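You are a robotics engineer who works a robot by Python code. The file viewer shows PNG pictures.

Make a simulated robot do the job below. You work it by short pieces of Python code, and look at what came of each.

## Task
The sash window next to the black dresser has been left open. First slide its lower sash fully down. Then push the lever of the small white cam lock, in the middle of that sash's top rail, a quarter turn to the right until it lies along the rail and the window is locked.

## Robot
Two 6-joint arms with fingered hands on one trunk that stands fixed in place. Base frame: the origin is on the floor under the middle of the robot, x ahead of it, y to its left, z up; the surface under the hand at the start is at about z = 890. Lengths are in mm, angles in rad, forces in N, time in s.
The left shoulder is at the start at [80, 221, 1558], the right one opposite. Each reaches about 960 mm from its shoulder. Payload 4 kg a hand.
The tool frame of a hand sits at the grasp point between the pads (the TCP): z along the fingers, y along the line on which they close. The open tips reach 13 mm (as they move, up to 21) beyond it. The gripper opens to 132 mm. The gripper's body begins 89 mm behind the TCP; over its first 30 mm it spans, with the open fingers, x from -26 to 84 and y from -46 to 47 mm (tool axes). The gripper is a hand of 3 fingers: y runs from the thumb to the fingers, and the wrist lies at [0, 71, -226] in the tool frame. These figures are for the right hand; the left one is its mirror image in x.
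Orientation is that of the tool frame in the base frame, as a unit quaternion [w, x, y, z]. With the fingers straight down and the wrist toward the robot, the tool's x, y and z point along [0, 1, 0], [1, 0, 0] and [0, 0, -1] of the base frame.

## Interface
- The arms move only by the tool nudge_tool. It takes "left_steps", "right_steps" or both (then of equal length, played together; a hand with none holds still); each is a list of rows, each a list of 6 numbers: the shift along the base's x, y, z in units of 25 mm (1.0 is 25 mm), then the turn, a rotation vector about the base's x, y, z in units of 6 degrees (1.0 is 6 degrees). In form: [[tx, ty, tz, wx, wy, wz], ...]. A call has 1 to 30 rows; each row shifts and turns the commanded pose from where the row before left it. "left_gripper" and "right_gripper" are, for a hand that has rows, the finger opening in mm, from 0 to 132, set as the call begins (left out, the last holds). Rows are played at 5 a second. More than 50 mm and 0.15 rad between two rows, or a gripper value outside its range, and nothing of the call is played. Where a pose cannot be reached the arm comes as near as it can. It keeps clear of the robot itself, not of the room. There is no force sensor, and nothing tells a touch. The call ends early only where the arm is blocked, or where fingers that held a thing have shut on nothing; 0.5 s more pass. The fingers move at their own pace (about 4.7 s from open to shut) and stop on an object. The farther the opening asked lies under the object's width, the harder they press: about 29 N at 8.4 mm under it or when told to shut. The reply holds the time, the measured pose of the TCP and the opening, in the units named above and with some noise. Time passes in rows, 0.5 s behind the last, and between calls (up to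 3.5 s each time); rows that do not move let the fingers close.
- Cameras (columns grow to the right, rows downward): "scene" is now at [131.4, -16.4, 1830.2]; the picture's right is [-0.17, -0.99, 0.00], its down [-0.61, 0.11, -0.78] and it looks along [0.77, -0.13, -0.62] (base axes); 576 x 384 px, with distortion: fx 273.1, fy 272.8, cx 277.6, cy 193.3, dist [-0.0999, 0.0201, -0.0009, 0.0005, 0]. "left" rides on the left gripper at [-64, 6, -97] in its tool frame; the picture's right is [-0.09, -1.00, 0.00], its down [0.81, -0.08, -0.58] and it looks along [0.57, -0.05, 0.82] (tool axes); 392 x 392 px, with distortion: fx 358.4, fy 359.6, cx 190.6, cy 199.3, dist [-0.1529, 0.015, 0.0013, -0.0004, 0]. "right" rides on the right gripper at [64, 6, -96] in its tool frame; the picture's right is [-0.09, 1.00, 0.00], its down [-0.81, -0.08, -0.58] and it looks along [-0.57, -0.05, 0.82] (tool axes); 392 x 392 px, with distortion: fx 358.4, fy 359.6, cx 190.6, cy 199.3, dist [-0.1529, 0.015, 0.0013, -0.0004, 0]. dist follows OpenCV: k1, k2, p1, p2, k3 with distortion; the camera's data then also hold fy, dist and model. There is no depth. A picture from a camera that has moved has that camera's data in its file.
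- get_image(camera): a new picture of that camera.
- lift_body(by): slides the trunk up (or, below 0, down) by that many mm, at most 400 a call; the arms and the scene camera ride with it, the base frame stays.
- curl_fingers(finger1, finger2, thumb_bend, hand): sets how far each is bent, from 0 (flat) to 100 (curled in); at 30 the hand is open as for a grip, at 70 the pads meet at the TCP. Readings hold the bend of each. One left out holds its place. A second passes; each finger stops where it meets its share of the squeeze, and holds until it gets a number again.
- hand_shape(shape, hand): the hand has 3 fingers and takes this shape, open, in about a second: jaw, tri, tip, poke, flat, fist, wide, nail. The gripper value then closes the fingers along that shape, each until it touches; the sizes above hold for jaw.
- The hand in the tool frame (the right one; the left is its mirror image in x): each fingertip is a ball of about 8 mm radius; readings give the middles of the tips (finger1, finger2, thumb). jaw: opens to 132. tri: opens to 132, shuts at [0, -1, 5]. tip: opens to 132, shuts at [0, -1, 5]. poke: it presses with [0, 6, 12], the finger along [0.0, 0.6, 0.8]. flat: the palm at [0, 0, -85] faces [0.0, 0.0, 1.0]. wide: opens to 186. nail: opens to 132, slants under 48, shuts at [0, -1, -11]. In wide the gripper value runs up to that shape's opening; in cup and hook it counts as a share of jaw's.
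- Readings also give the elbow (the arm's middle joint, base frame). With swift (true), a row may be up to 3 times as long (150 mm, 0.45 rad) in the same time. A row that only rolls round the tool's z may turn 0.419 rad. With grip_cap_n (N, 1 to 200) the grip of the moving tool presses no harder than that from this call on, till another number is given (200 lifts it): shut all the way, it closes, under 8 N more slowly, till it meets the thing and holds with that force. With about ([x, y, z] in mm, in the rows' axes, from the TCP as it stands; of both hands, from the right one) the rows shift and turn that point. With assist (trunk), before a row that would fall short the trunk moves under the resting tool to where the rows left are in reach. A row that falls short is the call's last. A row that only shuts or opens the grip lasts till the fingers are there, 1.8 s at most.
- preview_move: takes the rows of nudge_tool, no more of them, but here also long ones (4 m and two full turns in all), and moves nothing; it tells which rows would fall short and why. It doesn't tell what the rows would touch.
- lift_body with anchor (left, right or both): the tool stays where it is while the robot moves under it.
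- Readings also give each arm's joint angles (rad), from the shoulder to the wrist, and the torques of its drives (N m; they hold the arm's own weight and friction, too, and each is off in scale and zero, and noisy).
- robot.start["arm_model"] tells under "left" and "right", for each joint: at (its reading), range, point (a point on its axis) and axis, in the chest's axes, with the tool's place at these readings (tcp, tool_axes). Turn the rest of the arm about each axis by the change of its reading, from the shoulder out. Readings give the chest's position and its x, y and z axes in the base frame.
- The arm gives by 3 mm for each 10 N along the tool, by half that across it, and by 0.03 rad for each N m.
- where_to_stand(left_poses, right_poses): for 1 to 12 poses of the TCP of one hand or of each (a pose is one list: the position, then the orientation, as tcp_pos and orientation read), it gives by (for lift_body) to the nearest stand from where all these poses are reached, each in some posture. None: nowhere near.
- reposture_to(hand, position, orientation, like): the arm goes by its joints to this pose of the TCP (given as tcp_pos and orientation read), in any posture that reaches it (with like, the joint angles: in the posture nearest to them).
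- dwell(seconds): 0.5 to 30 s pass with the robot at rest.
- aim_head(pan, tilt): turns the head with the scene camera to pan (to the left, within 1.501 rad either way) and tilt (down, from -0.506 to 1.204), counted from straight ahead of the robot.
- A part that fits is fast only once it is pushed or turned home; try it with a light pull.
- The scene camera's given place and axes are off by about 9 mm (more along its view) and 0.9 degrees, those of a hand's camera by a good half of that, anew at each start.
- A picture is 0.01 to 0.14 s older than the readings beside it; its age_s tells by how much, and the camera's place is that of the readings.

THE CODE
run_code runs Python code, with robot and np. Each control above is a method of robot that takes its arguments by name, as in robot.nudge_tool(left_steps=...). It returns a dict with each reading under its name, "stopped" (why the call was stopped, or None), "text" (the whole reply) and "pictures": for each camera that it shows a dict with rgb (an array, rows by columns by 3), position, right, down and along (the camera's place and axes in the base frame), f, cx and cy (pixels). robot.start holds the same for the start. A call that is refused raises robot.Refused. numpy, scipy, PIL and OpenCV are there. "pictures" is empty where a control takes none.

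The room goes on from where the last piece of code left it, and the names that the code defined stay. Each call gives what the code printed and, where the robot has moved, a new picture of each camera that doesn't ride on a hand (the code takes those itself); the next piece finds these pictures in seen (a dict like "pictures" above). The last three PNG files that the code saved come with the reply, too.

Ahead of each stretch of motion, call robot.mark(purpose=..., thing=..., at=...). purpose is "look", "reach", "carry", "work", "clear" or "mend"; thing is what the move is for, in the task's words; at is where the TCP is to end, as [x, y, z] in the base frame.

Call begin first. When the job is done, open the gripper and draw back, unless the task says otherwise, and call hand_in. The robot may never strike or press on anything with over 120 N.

Request:
begin()

```text
The code runs in /workdir/runs/start0.
time: 0.0
left_tcp_pos: [599.8, 219.5, 944.2]
left_orientation: [-0.001, 0.708, 0.707, -0.001]
left_gripper_width: 131.8
left_shape: jaw
left_bend: [30.0, 30.0, 30.0]
left_fingertips: [[-12.4, 73.4, 5.3], [11.8, 73.7, 4.7], [-0.1, -74.7, 3.4]]
left_joint angles: [0.0, 0.681, 0.0, 0.635, 0.0, -2.012, 0.0]
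left_joint torques: [-0.41, 16.88, -0.22, 5.96, -0.43, -0.77, 0.1]
left_elbow: [347.2, 218.9, 1292.2]
right_tcp_pos: [600.6, -220.6, 945.0]
right_orientation: [0.0, 0.707, 0.708, 0.0]
right_gripper_width: 132.0
right_shape: jaw
right_bend: [30.0, 30.0, 30.0]
right_fingertips: [[12.0, 73.8, 4.3], [-12.8, 73.4, 4.6], [-0.2, -74.8, 3.9]]
right_joint angles: [0.0, 0.679, 0.0, 0.637, 0.0, -2.012, 0.0]
right_joint torques: [0.06, 19.5, 0.22, 5.88, 0.34, -0.41, -0.17]
right_elbow: [346.0, -220.6, 1289.6]
trunk travel left (down, up): [-811.0, 29.0]
chest position: [5.2, -0.0, 1561.5]
chest axes: [[1.0, 0.0, -0.0036], [0.0, 1.0, 0.0], [0.0036, 0.0, 1.0]]
head pan, tilt: [-0.171, 0.667]
at 0 s; pictures: scene
```

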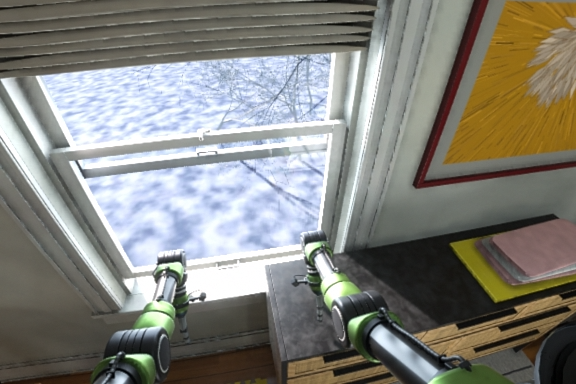

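```python
import cv2, json
from PIL import Image
s=robot.start
print({k:v for k,v in s.items() if k not in('pictures','text')})
p=s['pictures']['scene']
print({k:v for k,v in p.items() if k!='rgb'})
def save(p,name,scale=2,box=None):
    im=p['rgb'] if isinstance(p,dict) else p
    if box: im=im[box[1]:box[3],box[0]:box[2]]
    Image.fromarray(np.ascontiguousarray(im)).resize((int(im.shape[1]*scale),int(im.shape[0]*scale)),Image.LANCZOS).save(name)
save(p,'s0.png',2.5)
for c in ('left','right'):
    r=robot.get_image(camera=c)
    print({k:v for k,v in r['pictures'][c].items() if k!='rgb'})
    save(r['pictures'][c],c+'0.png',2)
```

```text
{'stopped': None, 'time': 0.0, 'left_tcp_pos': [599.8, 219.5, 944.2], 'left_orientation': [-0.001, 0.708, 0.707, -0.001], 'left_gripper_width': 131.8, 'left_shape': 'jaw', 'left_bend': [30.0, 30.0, 30.0], 'left_fingertips': [[-12.4, 73.4, 5.3], [11.8, 73.7, 4.7], [-0.1, -74.7, 3.4]], 'left_joint angles': [0.0, 0.681, 0.0, 0.635, 0.0, -2.012, 0.0], 'left_joint torques': [-0.41, 16.88, -0.22, 5.96, -0.43, -0.77, 0.1], 'left_elbow': [347.2, 218.9, 1292.2], 'right_tcp_pos': [600.6, -220.6, 945.0], 'right_orientation': [0.0, 0.707, 0.708, 0.0], 'right_gripper_width': 132.0, 'right_shape': 'jaw', 'right_bend': [30.0, 30.0, 30.0], 'right_fingertips': [[12.0, 73.8, 4.3], [-12.8, 73.4, 4.6], [-0.2, -74.8, 3.9]], 'right_joint angles': [0.0, 0.679, 0.0, 0.637, 0.0, -2.012, 0.0], 'right_joint torques': [0.06, 19.5, 0.22, 5.88, 0.34, -0.41, -0.17], 'right_elbow': [346.0, -220.6, 1289.6], 'trunk travel left (down, up)': [-811.0, 29.0], 'chest position': [5.2, -0.0, 1561.5], 'chest axes': [[1.0, 0.0, -0.0036], [0.0, 1.0, 0.0], [0.0036, 0.0, 1.0]], 'head pan, tilt': [-0.171, 0.667], 'arm_model': {'left': {'at': [0.00017, 0.68103, 0.0, 0.636, 0.00017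, -2.01306, 0.00017], 'range': [[-1.8675, 1.8675], [-1.15192, 2.16421], [0.0, 0.0], [0.03491, 2.56563], [-2.86234, 2.86234], [-2.00713, 2.00713], [-3.00197, 3.00197]], 'point': [[74.0, 220.8, 100.0], [74.4, 220.8, -3.6], [145.6, 220.9, -90.7], [341.0, 220.9, -270.1], [437.6, 220.9, -333.9], [662.9, 220.9, -391.5], [618.3, 220.9, -445.3]], 'axis': [[-0.0036, 0.0, 1.0], [0.0001, -1.0, 0.0], [0.0, 0.0, 0.0], [0.0001, -1.0, 0.0], [-0.9689, -0.0001, 0.2474], [0.0002, -1.0, 0.0002], [0.6383, 0.0003, 0.7698]], 'slides': [False, False, False, False, False, False, False], 'tcp': [593.6, 220.9, -617.5], 'tool_axes': [[-0.0003, 1.0, -0.0001], [1.0, 0.0003, 0.0059], [0.0059, -0.0001, -1.0]]}, 'right': {'at': [0.0, 0.67963, 0.0, 0.63757, -0.00017, -2.01306, 0.0], 'range': [[-1.8675, 1.8675], [-1.15192, 2.16421], [0.0, 0.0], [0.03491, 2.56563], [-2.86234, 2.86234], [-2.00713, 2.00713], [-3.00197, 3.00197]], 'point': [[74.0, -220.8, 100.0], [74.4, -220.8, -3.6], [145.4, -220.8, -90.8], [340.6, -220.8, -270.4], [437.2, -220.8, -334.3], [662.6, -220.9, -391.8], [617.9, -220.9, -445.7]], 'axis': [[0.0036, 0.0, -1.0], [0.0, -1.0, 0.0], [0.0, 0.0, 0.0], [0.0, -1.0, 0.0], [0.9689, 0.0, -0.2474], [0.0, -1.0, 0.0001], [-0.6382, -0.0001, -0.7699]], 'slides': [False, False, False, False, False, False, False], 'tcp': [593.2, -220.9, -617.8], 'tool_axes': [[0.0, 1.0, -0.0001], [1.0, 0.0, 0.006], [0.006, -0.0001, -1.0]]}}}
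{'position': array([ 131.4,  -16.4, 1830.2]), 'right': array([-1.700e-01, -9.854e-01,  6.000e-04]), 'down': array([-0.6121,  0.1051, -0.7838]), 'along': array([ 0.7723, -0.1336, -0.621 ]), 'f': 273.1, 'cx': 277.6, 'cy': 193.3, 'fy': 272.8, 'dist': array([-0.0999,  0.0201, -0.0009,  0.0005,  0.    ]), 'model': 'radial', 'age_s': 0.018}
{'position': array([ 606.3,  156.7, 1039.3]), 'right': array([-0.9957, -0.0934,  0.0017]), 'down': array([-0.0755,  0.8146,  0.575 ]), 'along': array([-0.0551,  0.5723, -0.8182]), 'f': 358.4, 'cx': 190.6, 'cy': 199.3, 'fy': 359.6, 'dist': array([-0.1529,  0.015 ,  0.0013, -0.0004,  0.    ]), 'model': 'radial', 'age_s': 0.037}
{'position': array([ 604.6, -156.2, 1040.7]), 'right': array([ 9.957e-01, -9.270e-02, -3.000e-04]), 'down': array([-0.0757, -0.8151,  0.5743]), 'along': array([-0.0535, -0.5718, -0.8187]), 'f': 358.4, 'cx': 190.6, 'cy': 199.3, 'fy': 359.6, 'dist': array([-0.1529,  0.015 ,  0.0013, -0.0004,  0.    ]), 'model': 'radial', 'age_s': 0.026}
at 0 s; pictures: s0.png, left0.png, right0.png
```

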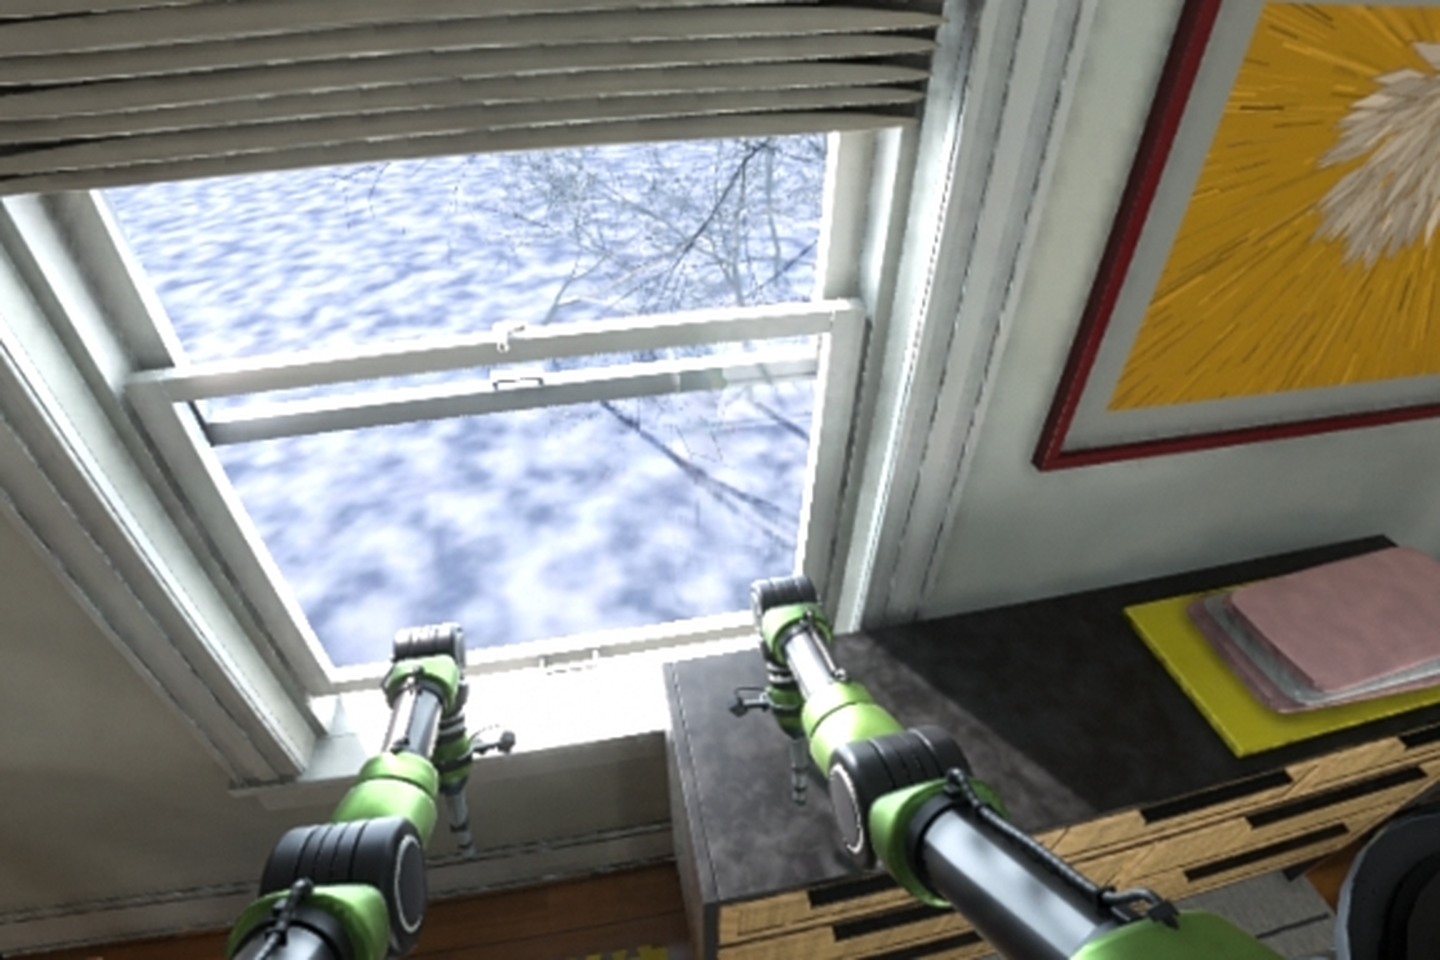

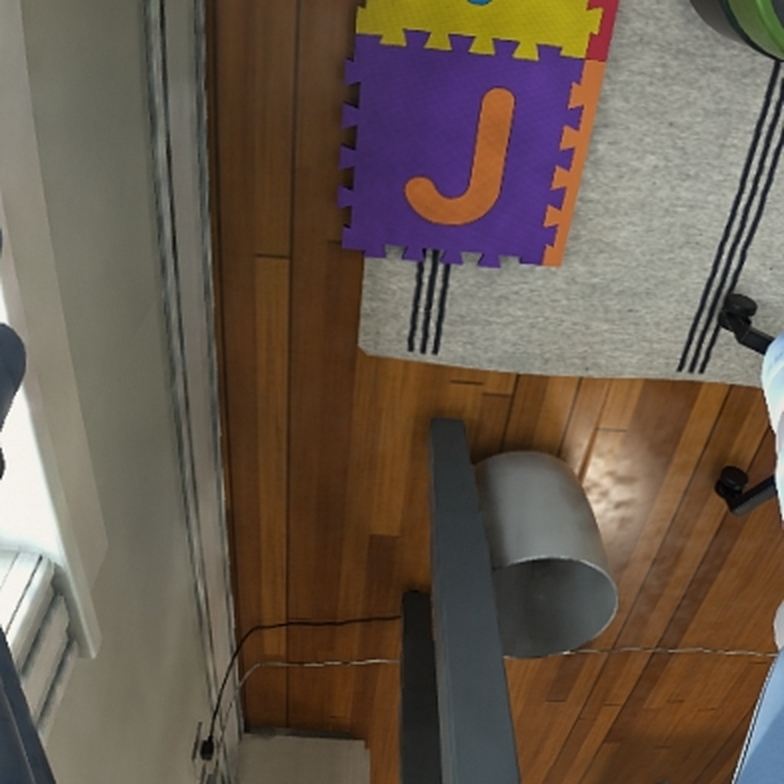

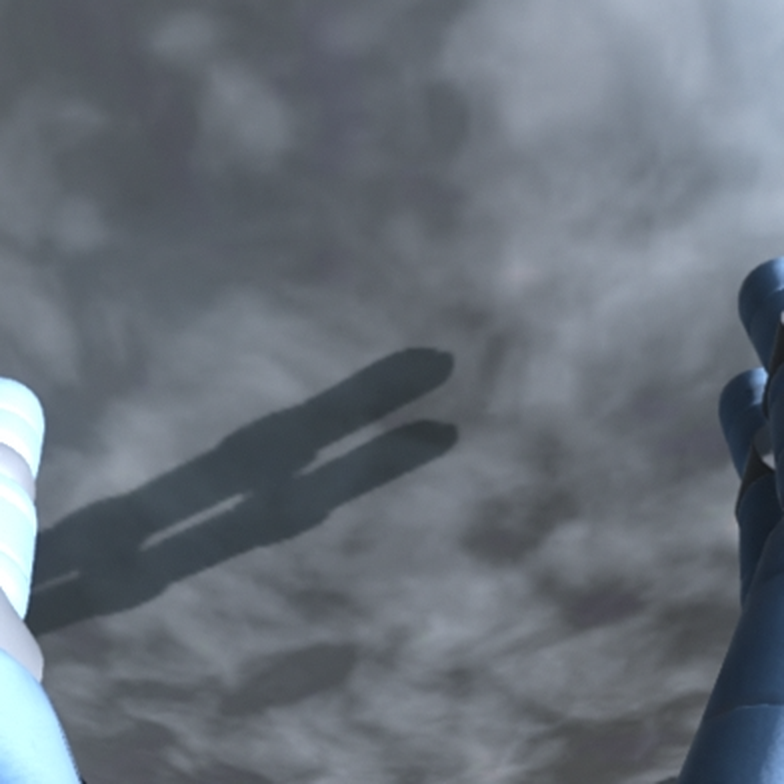

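```python
def ray(p,u,v):
    K=np.array([[p['f'],0,p['cx']],[0,p['fy'],p['cy']],[0,0,1]])
    n=cv2.undistortPointsIter(np.array([[[u,v]]],float),K,np.array(p['dist'],float),None,None,(3,100,1e-9))[0,0]
    d=n[0]*np.array(p['right'])+n[1]*np.array(p['down'])+np.array(p['along'])
    return np.array(p['position'],float),d/np.linalg.norm(d)
def hit(p,u,v,ax,val):
    o,d=ray(p,u,v); return o+d*(val-o[ax])/d[ax]
def proj(p,P):
    P=np.atleast_2d(np.array(P,float))-p['position']
    C=np.stack([P@p['right'],P@p['down'],P@p['along']],1)
    K=np.array([[p['f'],0,p['cx']],[0,p['fy'],p['cy']],[0,0,1]])
    return cv2.projectPoints(C,np.zeros(3),np.zeros(3),K,np.array(p['dist'],float))[0][:,0]
def tri(obs):
    A=np.zeros((3,3));b=np.zeros(3);R=[]
    for p,u,v in obs:
        o,d=ray(p,u,v);M=np.eye(3)-np.outer(d,d);A+=M;b+=M@o;R.append((o,M))
    X=np.linalg.solve(A,b)
    return X,[float(np.linalg.norm(M@(X-o))) for o,M in R]
np.set_printoptions(precision=3,suppress=True)
P0=p
ims=[robot.get_image(camera='scene')['pictures']['scene'] for i in range(6)]
avg=np.mean([q['rgb'].astype(float) for q in ims],0).astype(np.uint8)
save(avg,'a.png',12,(170,115,250,175))
save(avg,'b.png',5,(80,230,360,340))
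save(avg,'c.png',4,(30,100,370,200))
def u(x,y): return ((x+.5)/2.5-.5,(y+.5)/2.5-.5)
for n,(x,y) in dict(dr_bl=(665,665),dr_fl=(706,903),dr_br=(1388,535),dr_b=(860,633)).items():
    print(n,hit(P0,*u(x,y),2,890))
print('floor',hit(P0,*u(670,865),2,0),hit(P0,*u(420,900),2,0),hit(P0,*u(100,953),2,0))
for X in (850,900,950,1000):
    print(X)
    for n,(x,y) in dict(lock=(510,335),railL=(130,382),railR=(862,308),keeper=(517,381),botL=(310,695),handle=(570,660),blindL=(0,198),blindR=(915,125)).items():
        print('  ',n,hit(P0,*u(x,y),0,X))
```

```text
dr_bl [828.593 -86.765 890.   ]
dr_fl [448.111 -86.001 890.   ]
dr_br [  859.1   -1698.491   890.   ]
dr_b [ 836.483 -432.512  890.   ]
floor [856.059 -77.438   0.   ] [861.432 558.048  -0.   ] [ 824.818 1343.174    0.   ]
850
   lock [ 850.      68.782 1492.839]
   railL [ 850.     493.947 1480.968]
   railR [ 850.    -343.634 1494.105]
   keeper [ 850.      69.906 1434.056]
   botL [850.    495.443 898.001]
   handle [850.     68.254 908.906]
   blindL [ 850.     522.663 1683.579]
   blindR [ 850.    -372.846 1698.058]
900
   lock [ 900.      74.709 1469.365]
   railL [ 900.     529.457 1456.669]
   railR [ 900.    -366.403 1470.72 ]
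   keeper [ 900.      75.912 1406.493]
   botL [900.    531.057 833.139]
   handle [900.     74.144 844.803]
   blindL [ 900.     560.171 1673.377]
   blindR [ 900.    -397.648 1688.863]
950
   lock [ 950.      80.636 1445.892]
   railL [ 950.     564.967 1432.37 ]
   railR [ 950.    -389.171 1447.335]
   keeper [ 950.      81.917 1378.929]
   botL [950.    566.671 768.277]
   handle [950.     80.034 780.699]
   blindL [ 950.     597.679 1663.175]
   blindR [ 950.    -422.449 1679.669]
1000
   lock [1000.      86.563 1422.418]
   railL [1000.     600.477 1408.07 ]
   railR [1000.    -411.94  1423.949]
   keeper [1000.      87.922 1351.366]
   botL [1000.     602.285  703.415]
   handle [1000.      85.924  716.596]
   blindL [1000.     635.187 1652.973]
   blindR [1000.    -447.251 1670.474]
at 0 s; pictures: a.png, b.png, c.png
```

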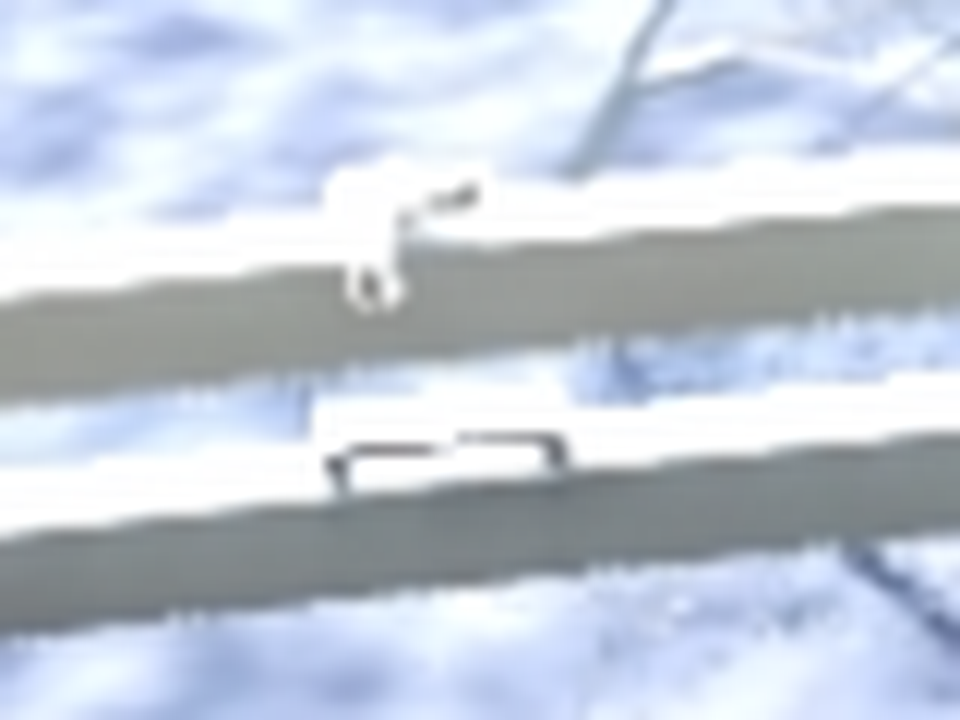

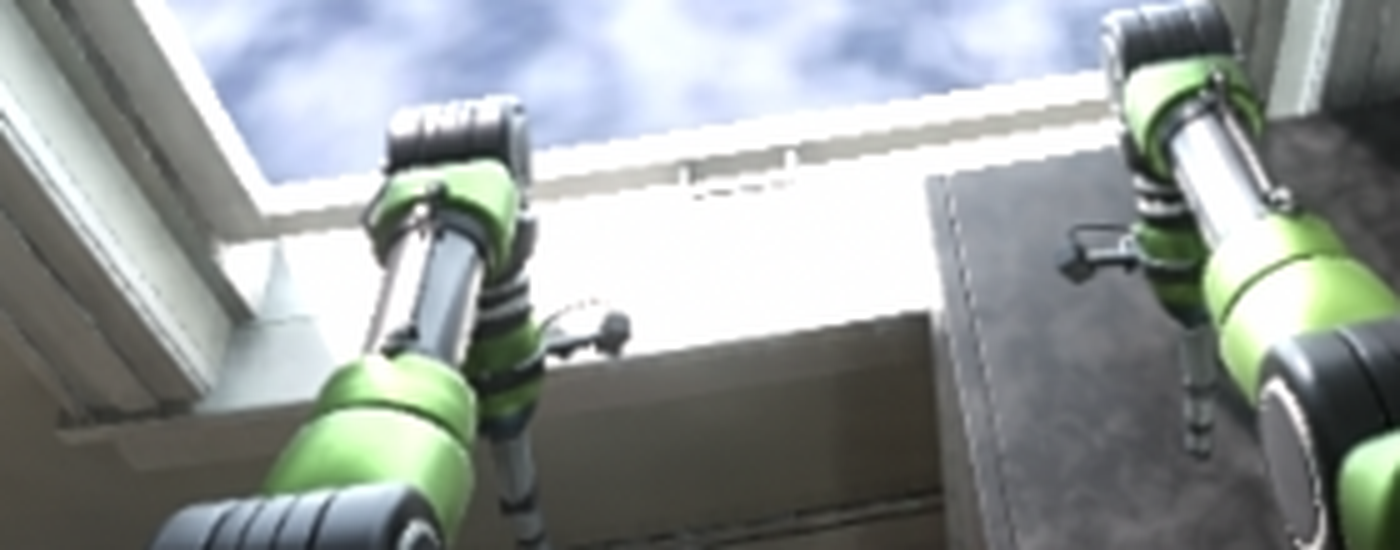

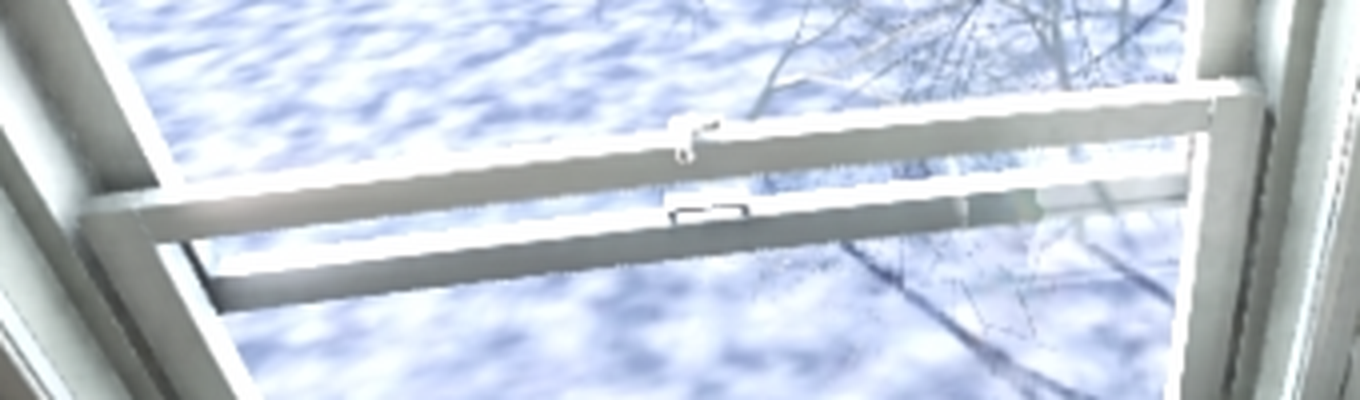

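```python
L0=robot.get_image(camera='left')['pictures']['left']
save(L0,'a.png',6,(0,250,100,392))
save(avg,'b.png',10,(80,260,170,335))
from scipy.spatial.transform import Rotation as Rot
from scipy.optimize import least_squares
AM=s['arm_model']['left']
def fk(q,chest=np.array(s['chest position']),axes=np.array(s['chest axes']),M=AM,all=False):
    R=np.eye(3);t=np.zeros(3);pts=[]
    for i in range(7):
        a=np.array(M['axis'][i]);pt=np.array(M['point'][i])
        pts.append(chest+axes.T@(R@pt+t))
        if np.linalg.norm(a)<.5: continue
        Ri=Rot.from_rotvec(a/np.linalg.norm(a)*(q[i]-M['at'][i])).as_matrix()
        t=R@(pt-Ri@pt)+t;R=R@Ri
    P=chest+axes.T@(R@np.array(M['tcp'])+t);T=axes.T@R@np.array(M['tool_axes']).T
    return (P,T,pts) if all else (P,T)
print(fk(s['left_joint angles']))
print(tri([(P0,*u(231,791)),(L0,47,328)]))
```

```text
(array([596.449, 220.837, 941.522]), array([[ 0.   ,  1.   ,  0.002],
       [ 1.   , -0.   , -0.   ],
       [-0.   ,  0.002, -1.   ]]))
(array([814.892, 711.665, 678.023]), [7.3439346779483285, 7.343934677948254])
at 0 s; pictures: a.png, b.png
```

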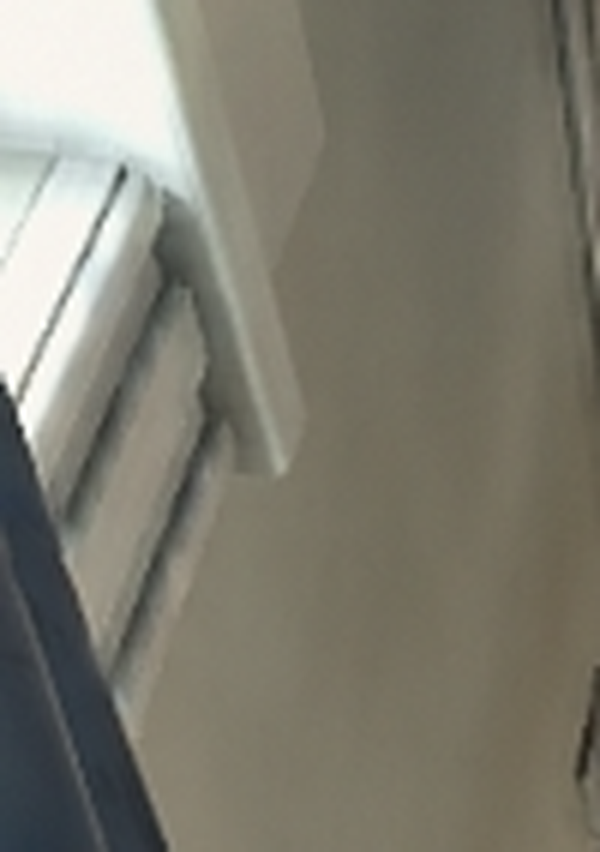

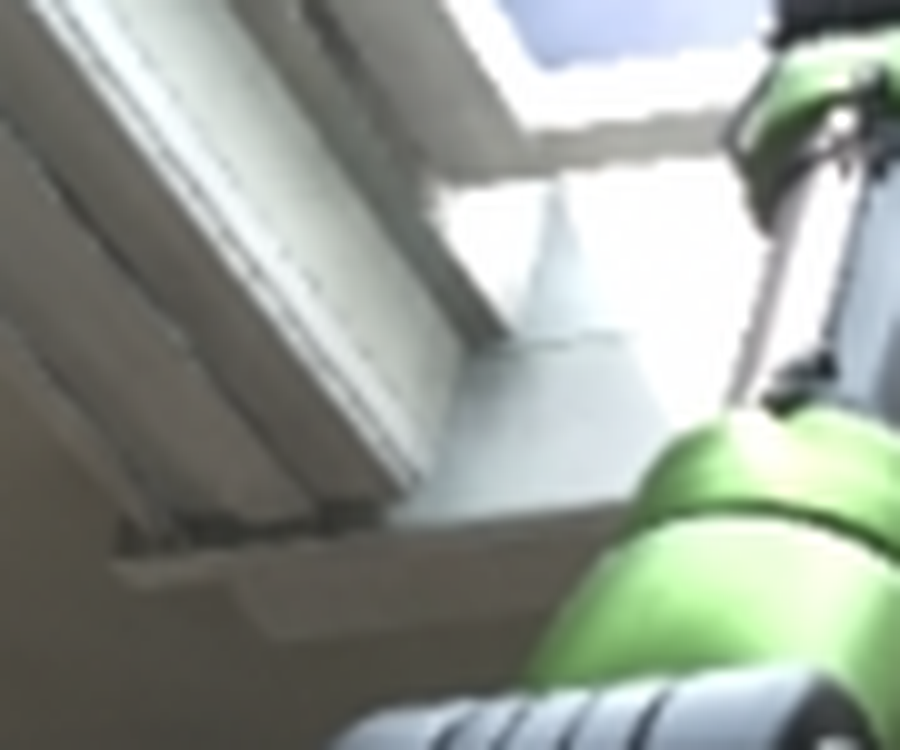

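```python
print(hit(P0,130.5,293.7,2,678),hit(P0,141,292.6,2,678),hit(P0,120,309,2,678))
lo=np.array([r[0] for r in AM['range']]);hi=np.array([r[1] for r in AM['range']])
idx=[0,1,3,4,5,6]
def ik(P,T,q0,chest=np.array(s['chest position'])):
    def f(x):
        q=np.zeros(7);q[idx]=x
        p,t=fk(q,chest)
        return np.r_[(p-P)/300,Rot.from_matrix(t@T.T).as_rotvec()]
    r=least_squares(f,np.clip(np.array(q0)[idx],lo[idx]+1e-3,hi[idx]-1e-3),bounds=(lo[idx],hi[idx]))
    q=np.zeros(7);q[idx]=r.x
    return q,np.linalg.norm(r.fun)
def ori(pitch,roll,yaw=0):
    # pitch down from horizontal, roll about tool z (0: fingers on top, thumb below)
    B=np.array([[0,1,0],[0,0,1],[1,0,0]],float).T
    return Rot.from_euler('z',yaw,degrees=True).as_matrix()@Rot.from_euler('y',pitch,degrees=True).as_matrix()@B@Rot.from_euler('z',roll,degrees=True).as_matrix()
print(ori(90,0),ori(0,-90))
rng=np.random.default_rng(0)
for pitch,roll in [(0,0),(15,0),(0,-90),(15,-90),(25,-90),(35,-90),(20,-45)]:
  for P in ([960,80,1460],[960,80,1340]):
    sol=[]
    for k in range(12):
        q,e=ik(np.array(P),ori(pitch,roll),rng.uniform(lo,hi))
        if e<1e-3 and not any(np.abs(q-x).max()<.05 for x in sol): sol.append(q)
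    print(pitch,roll,P,sol)
```

```text
[920.503 560.15  678.   ] [920.011 509.754 678.   ] [844.3   592.124 678.   ]
[[ 0.  1.  0.]
 [ 1.  0.  0.]
 [ 0.  0. -1.]] [[ 0.  0.  1.]
 [ 0.  1.  0.]
 [-1.  0.  0.]]
0 0 [960, 80, 1460] [array([-0.212,  1.07 ,  0.   ,  0.966, -0.175, -1.181,  0.205])]
0 0 [960, 80, 1340] [array([-0.212,  0.954,  0.   ,  0.84 , -0.2  , -0.943,  0.256])]
15 0 [960, 80, 1460] [array([-0.204,  1.259,  0.   ,  0.742, -0.118, -1.401,  0.188])]
15 0 [960, 80, 1340] [array([-0.204,  1.115,  0.   ,  0.682, -0.125, -1.199,  0.214])]
0 -90 [960, 80, 1460] [array([-0.107,  0.947,  0.   ,  1.   ,  1.07 , -0.689,  0.617]), array([-0.107,  0.947,  0.   ,  1.   , -2.072,  0.689, -2.525])]
0 -90 [960, 80, 1340] [array([-0.107,  0.887,  0.   ,  0.765,  1.451, -0.596,  0.145]), array([-0.107,  0.887,  0.   ,  0.765, -1.691,  0.596, -2.997])]
15 -90 [960, 80, 1460] [array([-0.105,  1.041,  0.   ,  0.988,  0.811, -0.886,  1.017]), array([-0.106,  1.041,  0.   ,  0.988, -2.331,  0.886, -2.125])]
15 -90 [960, 80, 1340] [array([-0.105,  0.933,  0.   ,  0.847,  1.   , -0.73 ,  0.744]), array([-0.106,  0.933,  0.   ,  0.846, -2.142,  0.73 , -2.397])]
25 -90 [960, 80, 1460] [array([-0.103,  1.142,  0.   ,  0.893,  0.735, -1.01 ,  1.176]), array([-0.104,  1.142,  0.   ,  0.893, -2.407,  1.01 , -1.966])]
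25 -90 [960, 80, 1340] [array([-0.103,  1.013,  0.   ,  0.796,  0.855, -0.851,  0.975]), array([-0.104,  1.014,  0.   ,  0.795, -2.286,  0.851, -2.167])]
35 -90 [960, 80, 1460] [array([-0.1  ,  1.284,  0.   ,  0.697,  0.705, -1.097,  1.271]), array([-0.101,  1.284,  0.   ,  0.696, -2.437,  1.096, -1.871])]
35 -90 [960, 80, 1340] [array([-0.101,  1.141,  0.   ,  0.637, -2.352,  0.948, -2.032]), array([-0.1  ,  1.141,  0.   ,  0.638,  0.789, -0.948,  1.11 ])]
20 -45 [960, 80, 1460] [array([-0.132,  1.237,  0.   ,  0.78 , -2.741,  1.307, -2.488]), array([-0.132,  1.237,  0.   ,  0.781,  0.4  , -1.307,  0.654])]
20 -45 [960, 80, 1340] [array([-0.132,  1.093,  0.   ,  0.72 , -2.71 ,  1.12 , -2.576]), array([-0.132,  1.093,  0.   ,  0.721,  0.431, -1.12 ,  0.566])]
at 0 s; pictures: none, as the robot has not moved
```

```python
def Rq(q): return Rot.from_quat([q[1],q[2],q[3],q[0]]).as_matrix()
def rows_from(poses,P,T):
    out=[]
    for p,t in poses:
        out.append(list((p-P)/25)+list(np.degrees(Rot.from_matrix(t@T.T).as_rotvec())/6));P,T=p,t
    return [[float(x) for x in r] for r in out]
def sm(n): 
    t=np.arange(1,n+1)/n; return t*t*(3-2*t)
def show(r):
    print('stopped',r['stopped'],'t',r['time'])
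    for k in r:
        if k.startswith('left_') or k.startswith('chest p'): print(' ',k,r[k])
    P=np.array(r['left_tcp_pos']);T=Rq(r['left_orientation'])
    print('  tips',(P+np.array(r['left_fingertips'])@T.T).round(1).tolist())
Pc=np.array(s['left_tcp_pos']);Tc=Rq(s['left_orientation'])
Tg=ori(25,-84);Pg=np.array([815,82,1505.])
rv=Rot.from_matrix(Tg@Tc.T).as_rotvec()
Pm=np.array([640,170,1380.])
poses=[((1-a)**2*Pc+2*a*(1-a)*Pm+a*a*Pg,Rot.from_rotvec(rv*a).as_matrix()@Tc) for a in sm(22)]
q=np.array(s['left_joint angles'])
for p_,t_ in poses:
    q,e=ik(p_,t_,q);print(p_.round(),q.round(2),round(e,4))
rows=rows_from(poses,Pc,Tc)
a=np.array(rows);print(np.linalg.norm(a[:,:3],axis=1).max()*25,np.radians(np.linalg.norm(a[:,3:],axis=1).max()*6))
print(robot.preview_move(left_steps=rows)['text'])
```

```text
[600. 219. 949.] [-0.    0.71  0.    0.6   0.01 -2.01  0.01] 0.0112
[602. 217. 964.] [ 0.    0.74  0.    0.58  0.03 -2.01  0.02] 0.0446
[604. 214. 988.] [ 0.01  0.78  0.    0.54  0.07 -2.01  0.04] 0.0946
[ 608.  211. 1018.] [ 0.02  0.85  0.    0.48  0.12 -2.01  0.07] 0.1553
[ 613.  206. 1053.] [ 0.03  0.95  0.    0.38  0.18 -2.01  0.11] 0.2199
[ 619.  200. 1093.] [ 0.05  1.07  0.    0.25  0.25 -2.01  0.14] 0.2822
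[ 627.  194. 1135.] [ 0.06  1.23  0.    0.03  0.32 -1.93  0.16] 0.3317
[ 636.  186. 1178.] [ 0.07  1.29  0.    0.03  0.4  -1.96  0.22] 0.3837
[ 647.  178. 1221.] [ 0.08  1.36  0.    0.03  0.48 -1.97  0.29] 0.4291
[ 660.  170. 1263.] [ 0.08  1.42  0.    0.03  0.56 -1.96  0.37] 0.467
[ 674.  160. 1302.] [ 0.08  1.48  0.    0.03  0.64 -1.93  0.45] 0.4973
[ 689.  151. 1339.] [ 0.07  1.53  0.    0.03  0.7  -1.88  0.53] 0.5203
[ 705.  141. 1372.] [ 0.06  1.58  0.    0.03  0.75 -1.82  0.61] 0.5366
[ 722.  131. 1402.] [ 0.05  1.62  0.    0.03  0.79 -1.74  0.68] 0.5472
[ 739.  122. 1427.] [ 0.03  1.66  0.    0.03  0.81 -1.65  0.75] 0.5526
[ 756.  113. 1449.] [ 0.01  1.68  0.    0.03  0.82 -1.55  0.81] 0.5536
[ 771.  104. 1467.] [-0.01  1.7   0.    0.03  0.82 -1.45  0.87] 0.5507
[ 786.   97. 1481.] [-0.04  1.71  0.    0.03  0.81 -1.36  0.92] 0.5449
[ 798.   91. 1492.] [-0.06  1.72  0.    0.03  0.79 -1.27  0.96] 0.5373
[ 807.   86. 1499.] [-0.08  1.72  0.    0.03  0.78 -1.2   0.99] 0.5298
[ 813.   83. 1503.] [-0.09  1.73  0.    0.03  0.77 -1.15  1.01] 0.524
[ 815.   82. 1505.] [-0.1   1.73  0.    0.03  0.76 -1.13  1.02] 0.5218
45.05890314173833 0.12166057131774902
left hand would fall short: row 1, 2, 3, 4, 5, 6, 7, 8, 9, 10, 11, 12, 13, 14, 15, 16, 17 (row 1: joint 5 at its end (1 is at the shoulder); short by 4.0 mm and 0.0 rad; another posture of the arm reaches the last pose; with assist the robot looks for a place from which the rows are in reach)
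left fingertips at the last pose, as now bent (base frame): [[827.0, 156.0, 1521.0], [817.0, 158.0, 1499.0], [815.0, 9.0, 1496.0]]
at 0 s; pictures: scene
```

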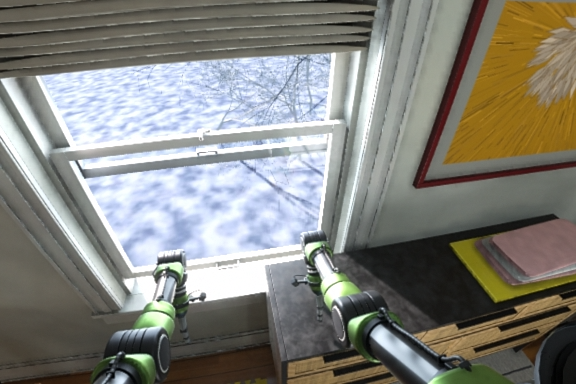

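```python
q0=np.array(s['left_joint angles'])
qg,e=ik(Pg,Tg,[-0.1,1.0,0,1.3,.7,-1.2,1.2]);print(qg,e)
p0,t0=fk(q0)
poses=[]
for a in sm(22):
    p_,t_,pts=fk(q0+(qg-q0)*a,all=True)
    p_=p_+(Pc-p0)*(1-a); t_=Rot.from_rotvec(Rot.from_matrix(Tc@t0.T).as_rotvec()*(1-a)).as_matrix()@t_
    poses.append((p_,t_));print(p_.round(),pts[3].round(),pts[5].round(),(p_+t_@[0,82,5]).round())
rows=rows_from(poses,Pc,Tc)
a=np.array(rows);print(np.linalg.norm(a[:,:3],axis=1).max()*25,np.radians(np.linalg.norm(a[:,3:],axis=1).max()*6))
print(robot.preview_move(left_steps=rows)['text'])
```

```text
[-0.128  0.878  0.     1.659  0.585 -1.465  1.441] 1.5886178409429688e-08
[603. 219. 946.] [ 346.  221. 1290.] [ 668.  220. 1170.] [685. 220. 942.]
[614. 218. 952.] [ 346.  220. 1291.] [ 671.  219. 1178.] [696. 220. 950.]
[630. 216. 962.] [ 348.  219. 1293.] [ 676.  217. 1190.] [712. 220. 964.]
[650. 213. 975.] [ 350.  218. 1295.] [ 682.  214. 1207.] [731. 221. 983.]
[674. 209. 994.] [ 352.  216. 1297.] [ 689.  211. 1227.] [ 754.  221. 1007.]
[ 700.  204. 1017.] [ 355.  214. 1300.] [ 695.  206. 1251.] [ 778.  222. 1037.]
[ 726.  198. 1045.] [ 357.  212. 1303.] [ 700.  202. 1278.] [ 800.  222. 1071.]
[ 752.  191. 1077.] [ 360.  210. 1306.] [ 704.  197. 1307.] [ 821.  221. 1110.]
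[ 776.  183. 1113.] [ 363.  208. 1310.] [ 706.  192. 1338.] [ 839.  220. 1151.]
[ 797.  175. 1152.] [ 367.  205. 1314.] [ 706.  186. 1369.] [ 853.  218. 1194.]
[ 814.  165. 1194.] [ 370.  202. 1318.] [ 703.  181. 1401.] [ 862.  216. 1237.]
[ 827.  156. 1236.] [ 373.  200. 1321.] [ 697.  176. 1432.] [ 867.  212. 1280.]
[ 836.  145. 1278.] [ 376.  197. 1325.] [ 690.  171. 1462.] [ 869.  208. 1320.]
[ 840.  135. 1319.] [ 378.  194. 1329.] [ 681.  167. 1491.] [ 866.  203. 1358.]
[ 841.  125. 1358.] [ 381.  192. 1333.] [ 670.  163. 1517.] [ 862.  197. 1392.]
[ 840.  115. 1394.] [ 383.  189. 1336.] [ 659.  160. 1540.] [ 855.  191. 1422.]
[ 835.  106. 1425.] [ 385.  187. 1339.] [ 648.  158. 1560.] [ 848.  184. 1448.]
[ 830.   98. 1453.] [ 387.  185. 1342.] [ 637.  156. 1576.] [ 841.  178. 1470.]
[ 825.   91. 1475.] [ 388.  183. 1344.] [ 628.  154. 1589.] [ 834.  172. 1487.]
[ 820.   86. 1491.] [ 389.  182. 1346.] [ 620.  153. 1599.] [ 828.  168. 1500.]
[ 816.   83. 1501.] [ 390.  181. 1347.] [ 615.  152. 1605.] [ 824.  165. 1508.]
[ 815.   82. 1505.] [ 390.  181. 1347.] [ 614.  152. 1607.] [ 823.  164. 1511.]
45.69514829255157 0.1349322732056687
every row is in reach
left fingertips at the last pose, as now bent (base frame): [[827.0, 156.0, 1521.0], [817.0, 158.0, 1499.0], [815.0, 9.0, 1496.0]]
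at 0 s; pictures: scene
```

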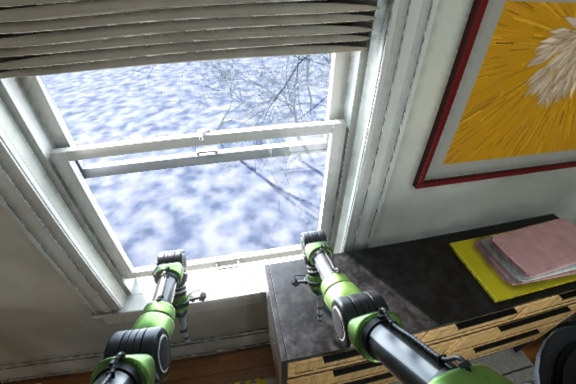

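```python
poses2=[(p_-np.array([50*27/4*a*a*(1-a),0,0]),t_) for (p_,t_),a in zip(poses,sm(22))]
print([round(p_[0]) for p_,_ in poses2])
rows=rows_from(poses2,Pc,Tc)
tx=robot.preview_move(left_steps=rows)['text'];print(tx)
if tx.startswith('every'):
    robot.mark(purpose='reach',thing='top rail of the lower sash',at=[930,80,1470])
    r=robot.nudge_tool(left_steps=rows,left_gripper=100);show(r)
    Pc,Tc=poses2[-1]
    L1=robot.get_image(camera='left')['pictures']['left'];save(L1,'l1.png',2.5)
```

```text
[603, 613, 629, 648, 669, 691, 712, 731, 748, 761, 772, 780, 786, 791, 795, 798, 802, 806, 809, 812, 814, 815]
every row is in reach
left fingertips at the last pose, as now bent (base frame): [[827.0, 156.0, 1521.0], [817.0, 158.0, 1499.0], [815.0, 9.0, 1496.0]]
stopped None t 5.7
  left_tcp_pos [813.9, 82.9, 1504.8]
  left_orientation [0.536, 0.043, 0.843, 0.029]
  left_gripper_width 100.3
  left_shape jaw
  left_bend [40.0, 40.0, 40.0]
  left_fingertips [[-12.2, 57.6, 5.4], [12.3, 58.3, 5.1], [0.5, -58.8, 4.2]]
  left_joint angles [-0.127, 0.86, 0.0, 1.689, 0.581, -1.473, 1.447]
  left_joint torques [-1.52, 18.87, -0.85, 5.63, -0.19, 0.49, -0.07]
  left_elbow [385.8, 181.5, 1342.3]
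  chest position [5.4, -0.4, 1561.5]
  tips [[826.3, 138.9, 1519.0], [815.7, 142.2, 1497.1], [815.1, 24.5, 1497.0]]
at 6 s; pictures: scene, l1.png
```

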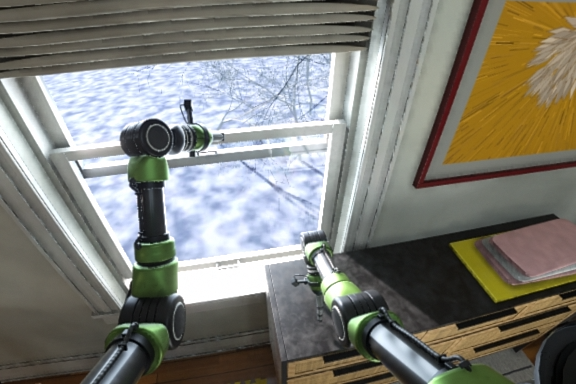

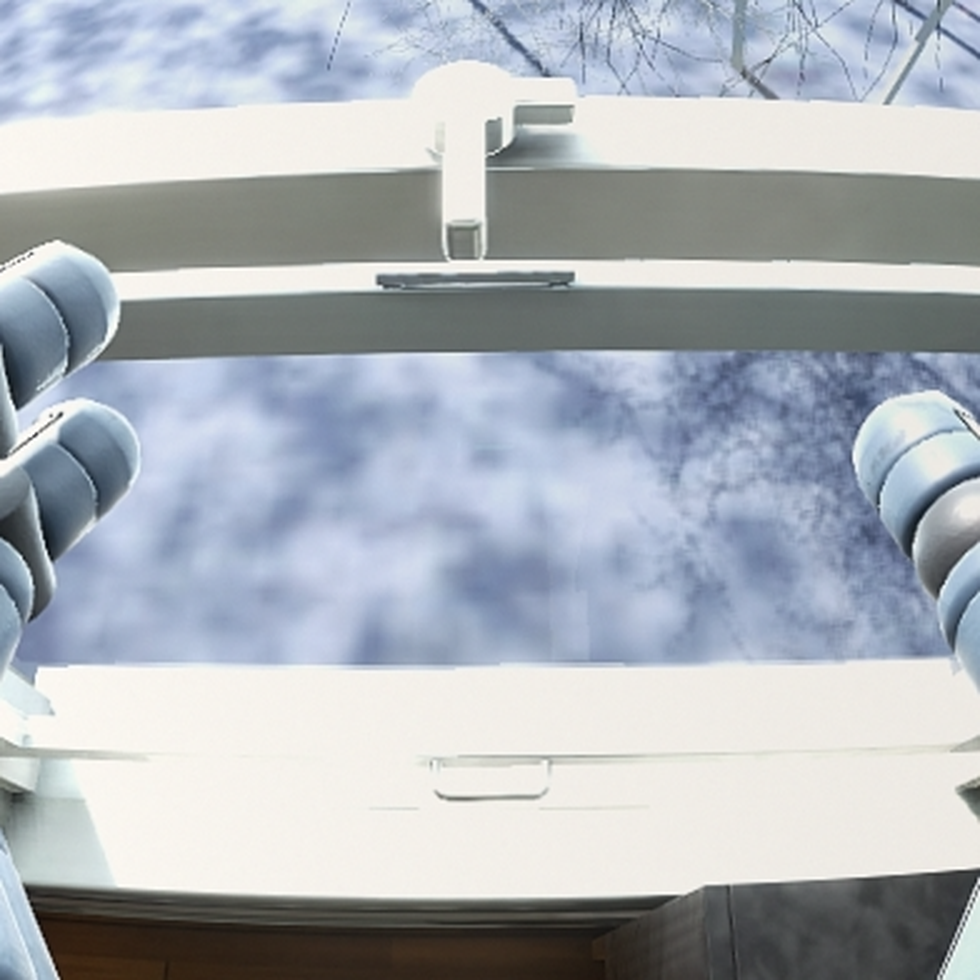

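```python
print({k:v for k,v in L1.items() if k!='rgb'})
save(L1,'a.png',9,(140,15,245,125))
def us(x,y): return (170+(x+.5)/12-.5,115+(y+.5)/12-.5)
print('lever end',tri([(P0,*us(372,290)),(L1,*u(464,240))]))
print('cam end',tri([(P0,*us(478,192)),(L1,*u(574,113))]))
print('keeper L',tri([(P0,*us(328,460)),(L1,*u(378,277))]))
print('keeper R',tri([(P0,*us(565,438)),(L1,*u(574,274))]))
print('handle L',tri([(P0,80+686/5-.5,230+168/5-.5),(L1,*u(437,759))]))
print('handle R',tri([(P0,80+790/5-.5,230+153/5-.5),(L1,*u(547,759))]))
print('stool back',hit(L1,*u(400,807),2,678),hit(L1,*u(600,806),2,678),hit(L1,*u(60,797),2,678))
print('dresser',hit(L1,*u(706,886),2,890))
for X in (910,920,930,940):
    print(X,'front top',hit(L1,*u(250,176),0,X),hit(L1,*u(700,168),0,X),hit(P0,*us(600,235),0,X),'front bottom',hit(L1,*u(700,260),0,X),hit(P0,*us(600,345),0,X))
tp=np.array(r['left_tcp_pos'])+np.array(r['left_fingertips'])@Rq(r['left_orientation']).T
print((proj(L1,tp)+.5)*2.5)
```

```text
{'position': array([ 753.9,   82.7, 1601.8]), 'right': array([-0.001, -1.   , -0.011]), 'down': array([-0.867,  0.007, -0.499]), 'along': array([ 0.499,  0.009, -0.867]), 'f': 358.4, 'cx': 190.6, 'cy': 199.3, 'fy': 359.6, 'dist': array([-0.153,  0.015,  0.001, -0.   ,  0.   ]), 'model': 'radial', 'age_s': 0.042}
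lever end (array([ 915.78 ,   88.095, 1446.381]), [0.5995366047405546, 0.5995366047405769])
cam end (array([ 952.139,   60.277, 1455.336]), [1.708093954798821, 1.708093954799049])
keeper L (array([ 990.659,  121.17 , 1356.87 ]), [1.1513118854562043, 1.1513118854562026])
keeper R (array([ 988.451,   50.421, 1358.896]), [1.0982557682046734, 1.0982557682046135])
handle L (array([948.486, 128.486, 797.48 ]), [0.6479484602922894, 0.6479484602923236])
handle R (array([946.351,  30.734, 803.186]), [1.281904596584287, 1.281904596584249])
stool back [928.38 171.13 678.  ] [928.103 -30.922 678.   ] [929.295 531.469 678.   ]
dresser [825.695 -82.354 890.   ]
910 front top [ 910.     133.802 1472.772] [ 910.      35.555 1473.759] [ 910.      28.897 1458.845] front bottom [ 910.      30.265 1445.729] [ 910.     32.72 1427.81]
920 front top [ 920.     137.075 1464.507] [ 920.      32.535 1465.557] [ 920.      29.479 1454.076] front bottom [ 920.      26.906 1435.731] [ 920.      33.351 1422.642]
930 front top [ 930.     140.349 1456.241] [ 930.      29.514 1457.354] [ 930.      30.06  1449.306] front bottom [ 930.      23.546 1425.733] [ 930.      33.982 1417.474]
940 front top [ 940.     143.623 1447.975] [ 940.      26.494 1449.152] [ 940.      30.642 1444.537] front bottom [ 940.      20.187 1415.735] [ 940.      34.613 1412.305]
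[[ 40.445 332.768]
 [ 64.175 492.746]
 [901.818 491.662]]
at 6 s; pictures: a.png
```

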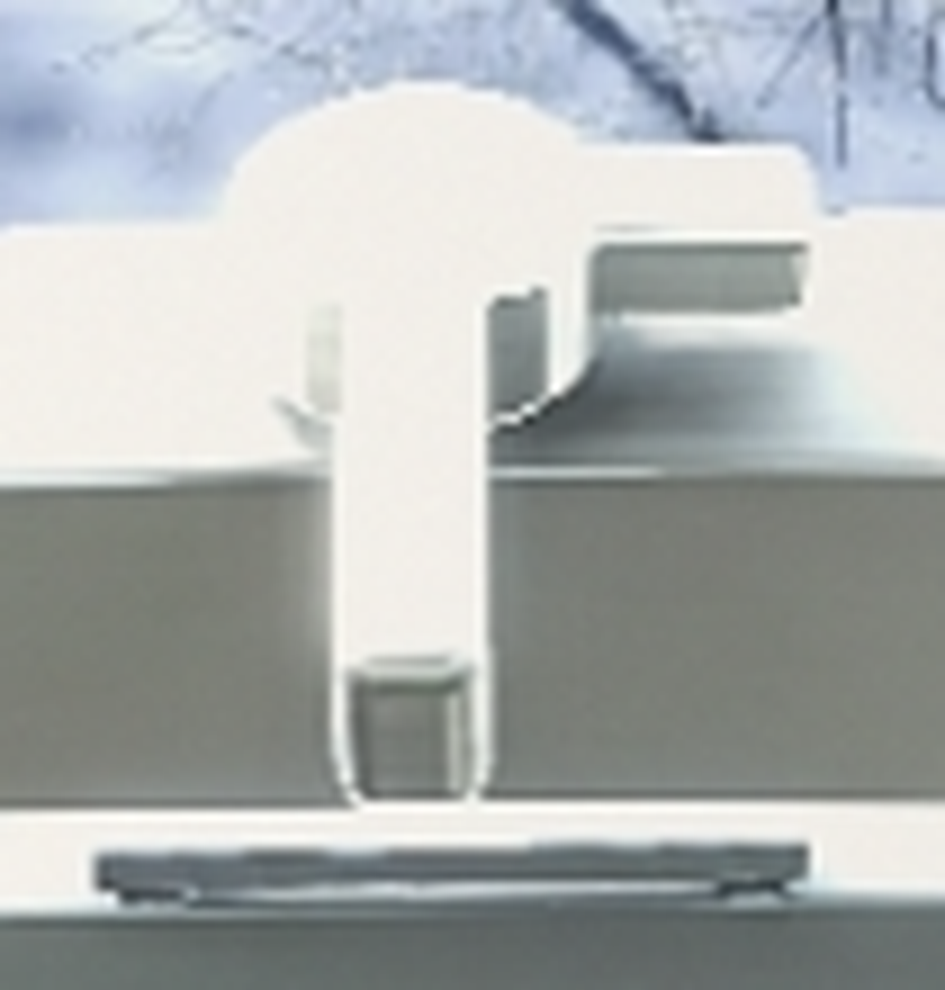

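```python
def go(P,T=None,n=5,grip=None,smooth=True,**kw):
    global Pc,Tc,r
    P=np.array(P,float);T=Tc if T is None else T
    rv=Rot.from_matrix(T@Tc.T).as_rotvec()
    al=sm(n) if smooth else np.arange(1,n+1)/n
    return run([(Pc+(P-Pc)*a,Rot.from_rotvec(rv*a).as_matrix()@Tc) for a in al],grip,**kw)
def run(poses,grip=None,**kw):
    global Pc,Tc,r
    if grip is not None: kw['left_gripper']=grip
    r=robot.nudge_tool(left_steps=rows_from(poses,Pc,Tc),**kw);show(r)
    Pc,Tc=poses[-1];print('cmd',Pc,'err',np.array(r['left_tcp_pos'])-Pc,np.degrees(Rot.from_matrix(Rq(r['left_orientation'])@Tc.T).as_rotvec()))
    return r
def pic(name):
    q=robot.get_image(camera='left')['pictures']['left'];save(q,name,2.5);return q
r1=r
r2=go([895,84,1490],n=4)
L2=pic('l2.png');print(L2['position'],L2['along'])
```

```text
stopped None t 6.9
  left_tcp_pos [893.9, 85.6, 1490.4]
  left_orientation [0.535, 0.043, 0.843, 0.029]
  left_gripper_width 100.3
  left_shape jaw
  left_bend [40.0, 40.0, 40.0]
  left_fingertips [[-12.2, 57.6, 5.4], [12.3, 58.3, 5.1], [0.5, -58.8, 4.2]]
  left_joint angles [-0.108, 0.991, 0.0, 1.332, 0.623, -1.295, 1.307]
  left_joint torques [-1.05, 20.44, -0.7, 6.87, -0.1, 0.61, -0.11]
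  left_elbow [410.7, 187.4, 1389.4]
  chest position [5.7, -0.4, 1561.5]
  tips [[906.3, 141.6, 1504.5], [895.7, 144.9, 1482.7], [895.0, 27.2, 1482.6]]
cmd [ 895.   84. 1490.] err [-1.1  1.6  0.4] [0.02  0.19  0.173]
[ 832.7   85.1 1586.7] [ 0.497  0.009 -0.867]
at 7 s; pictures: scene, l2.png
```

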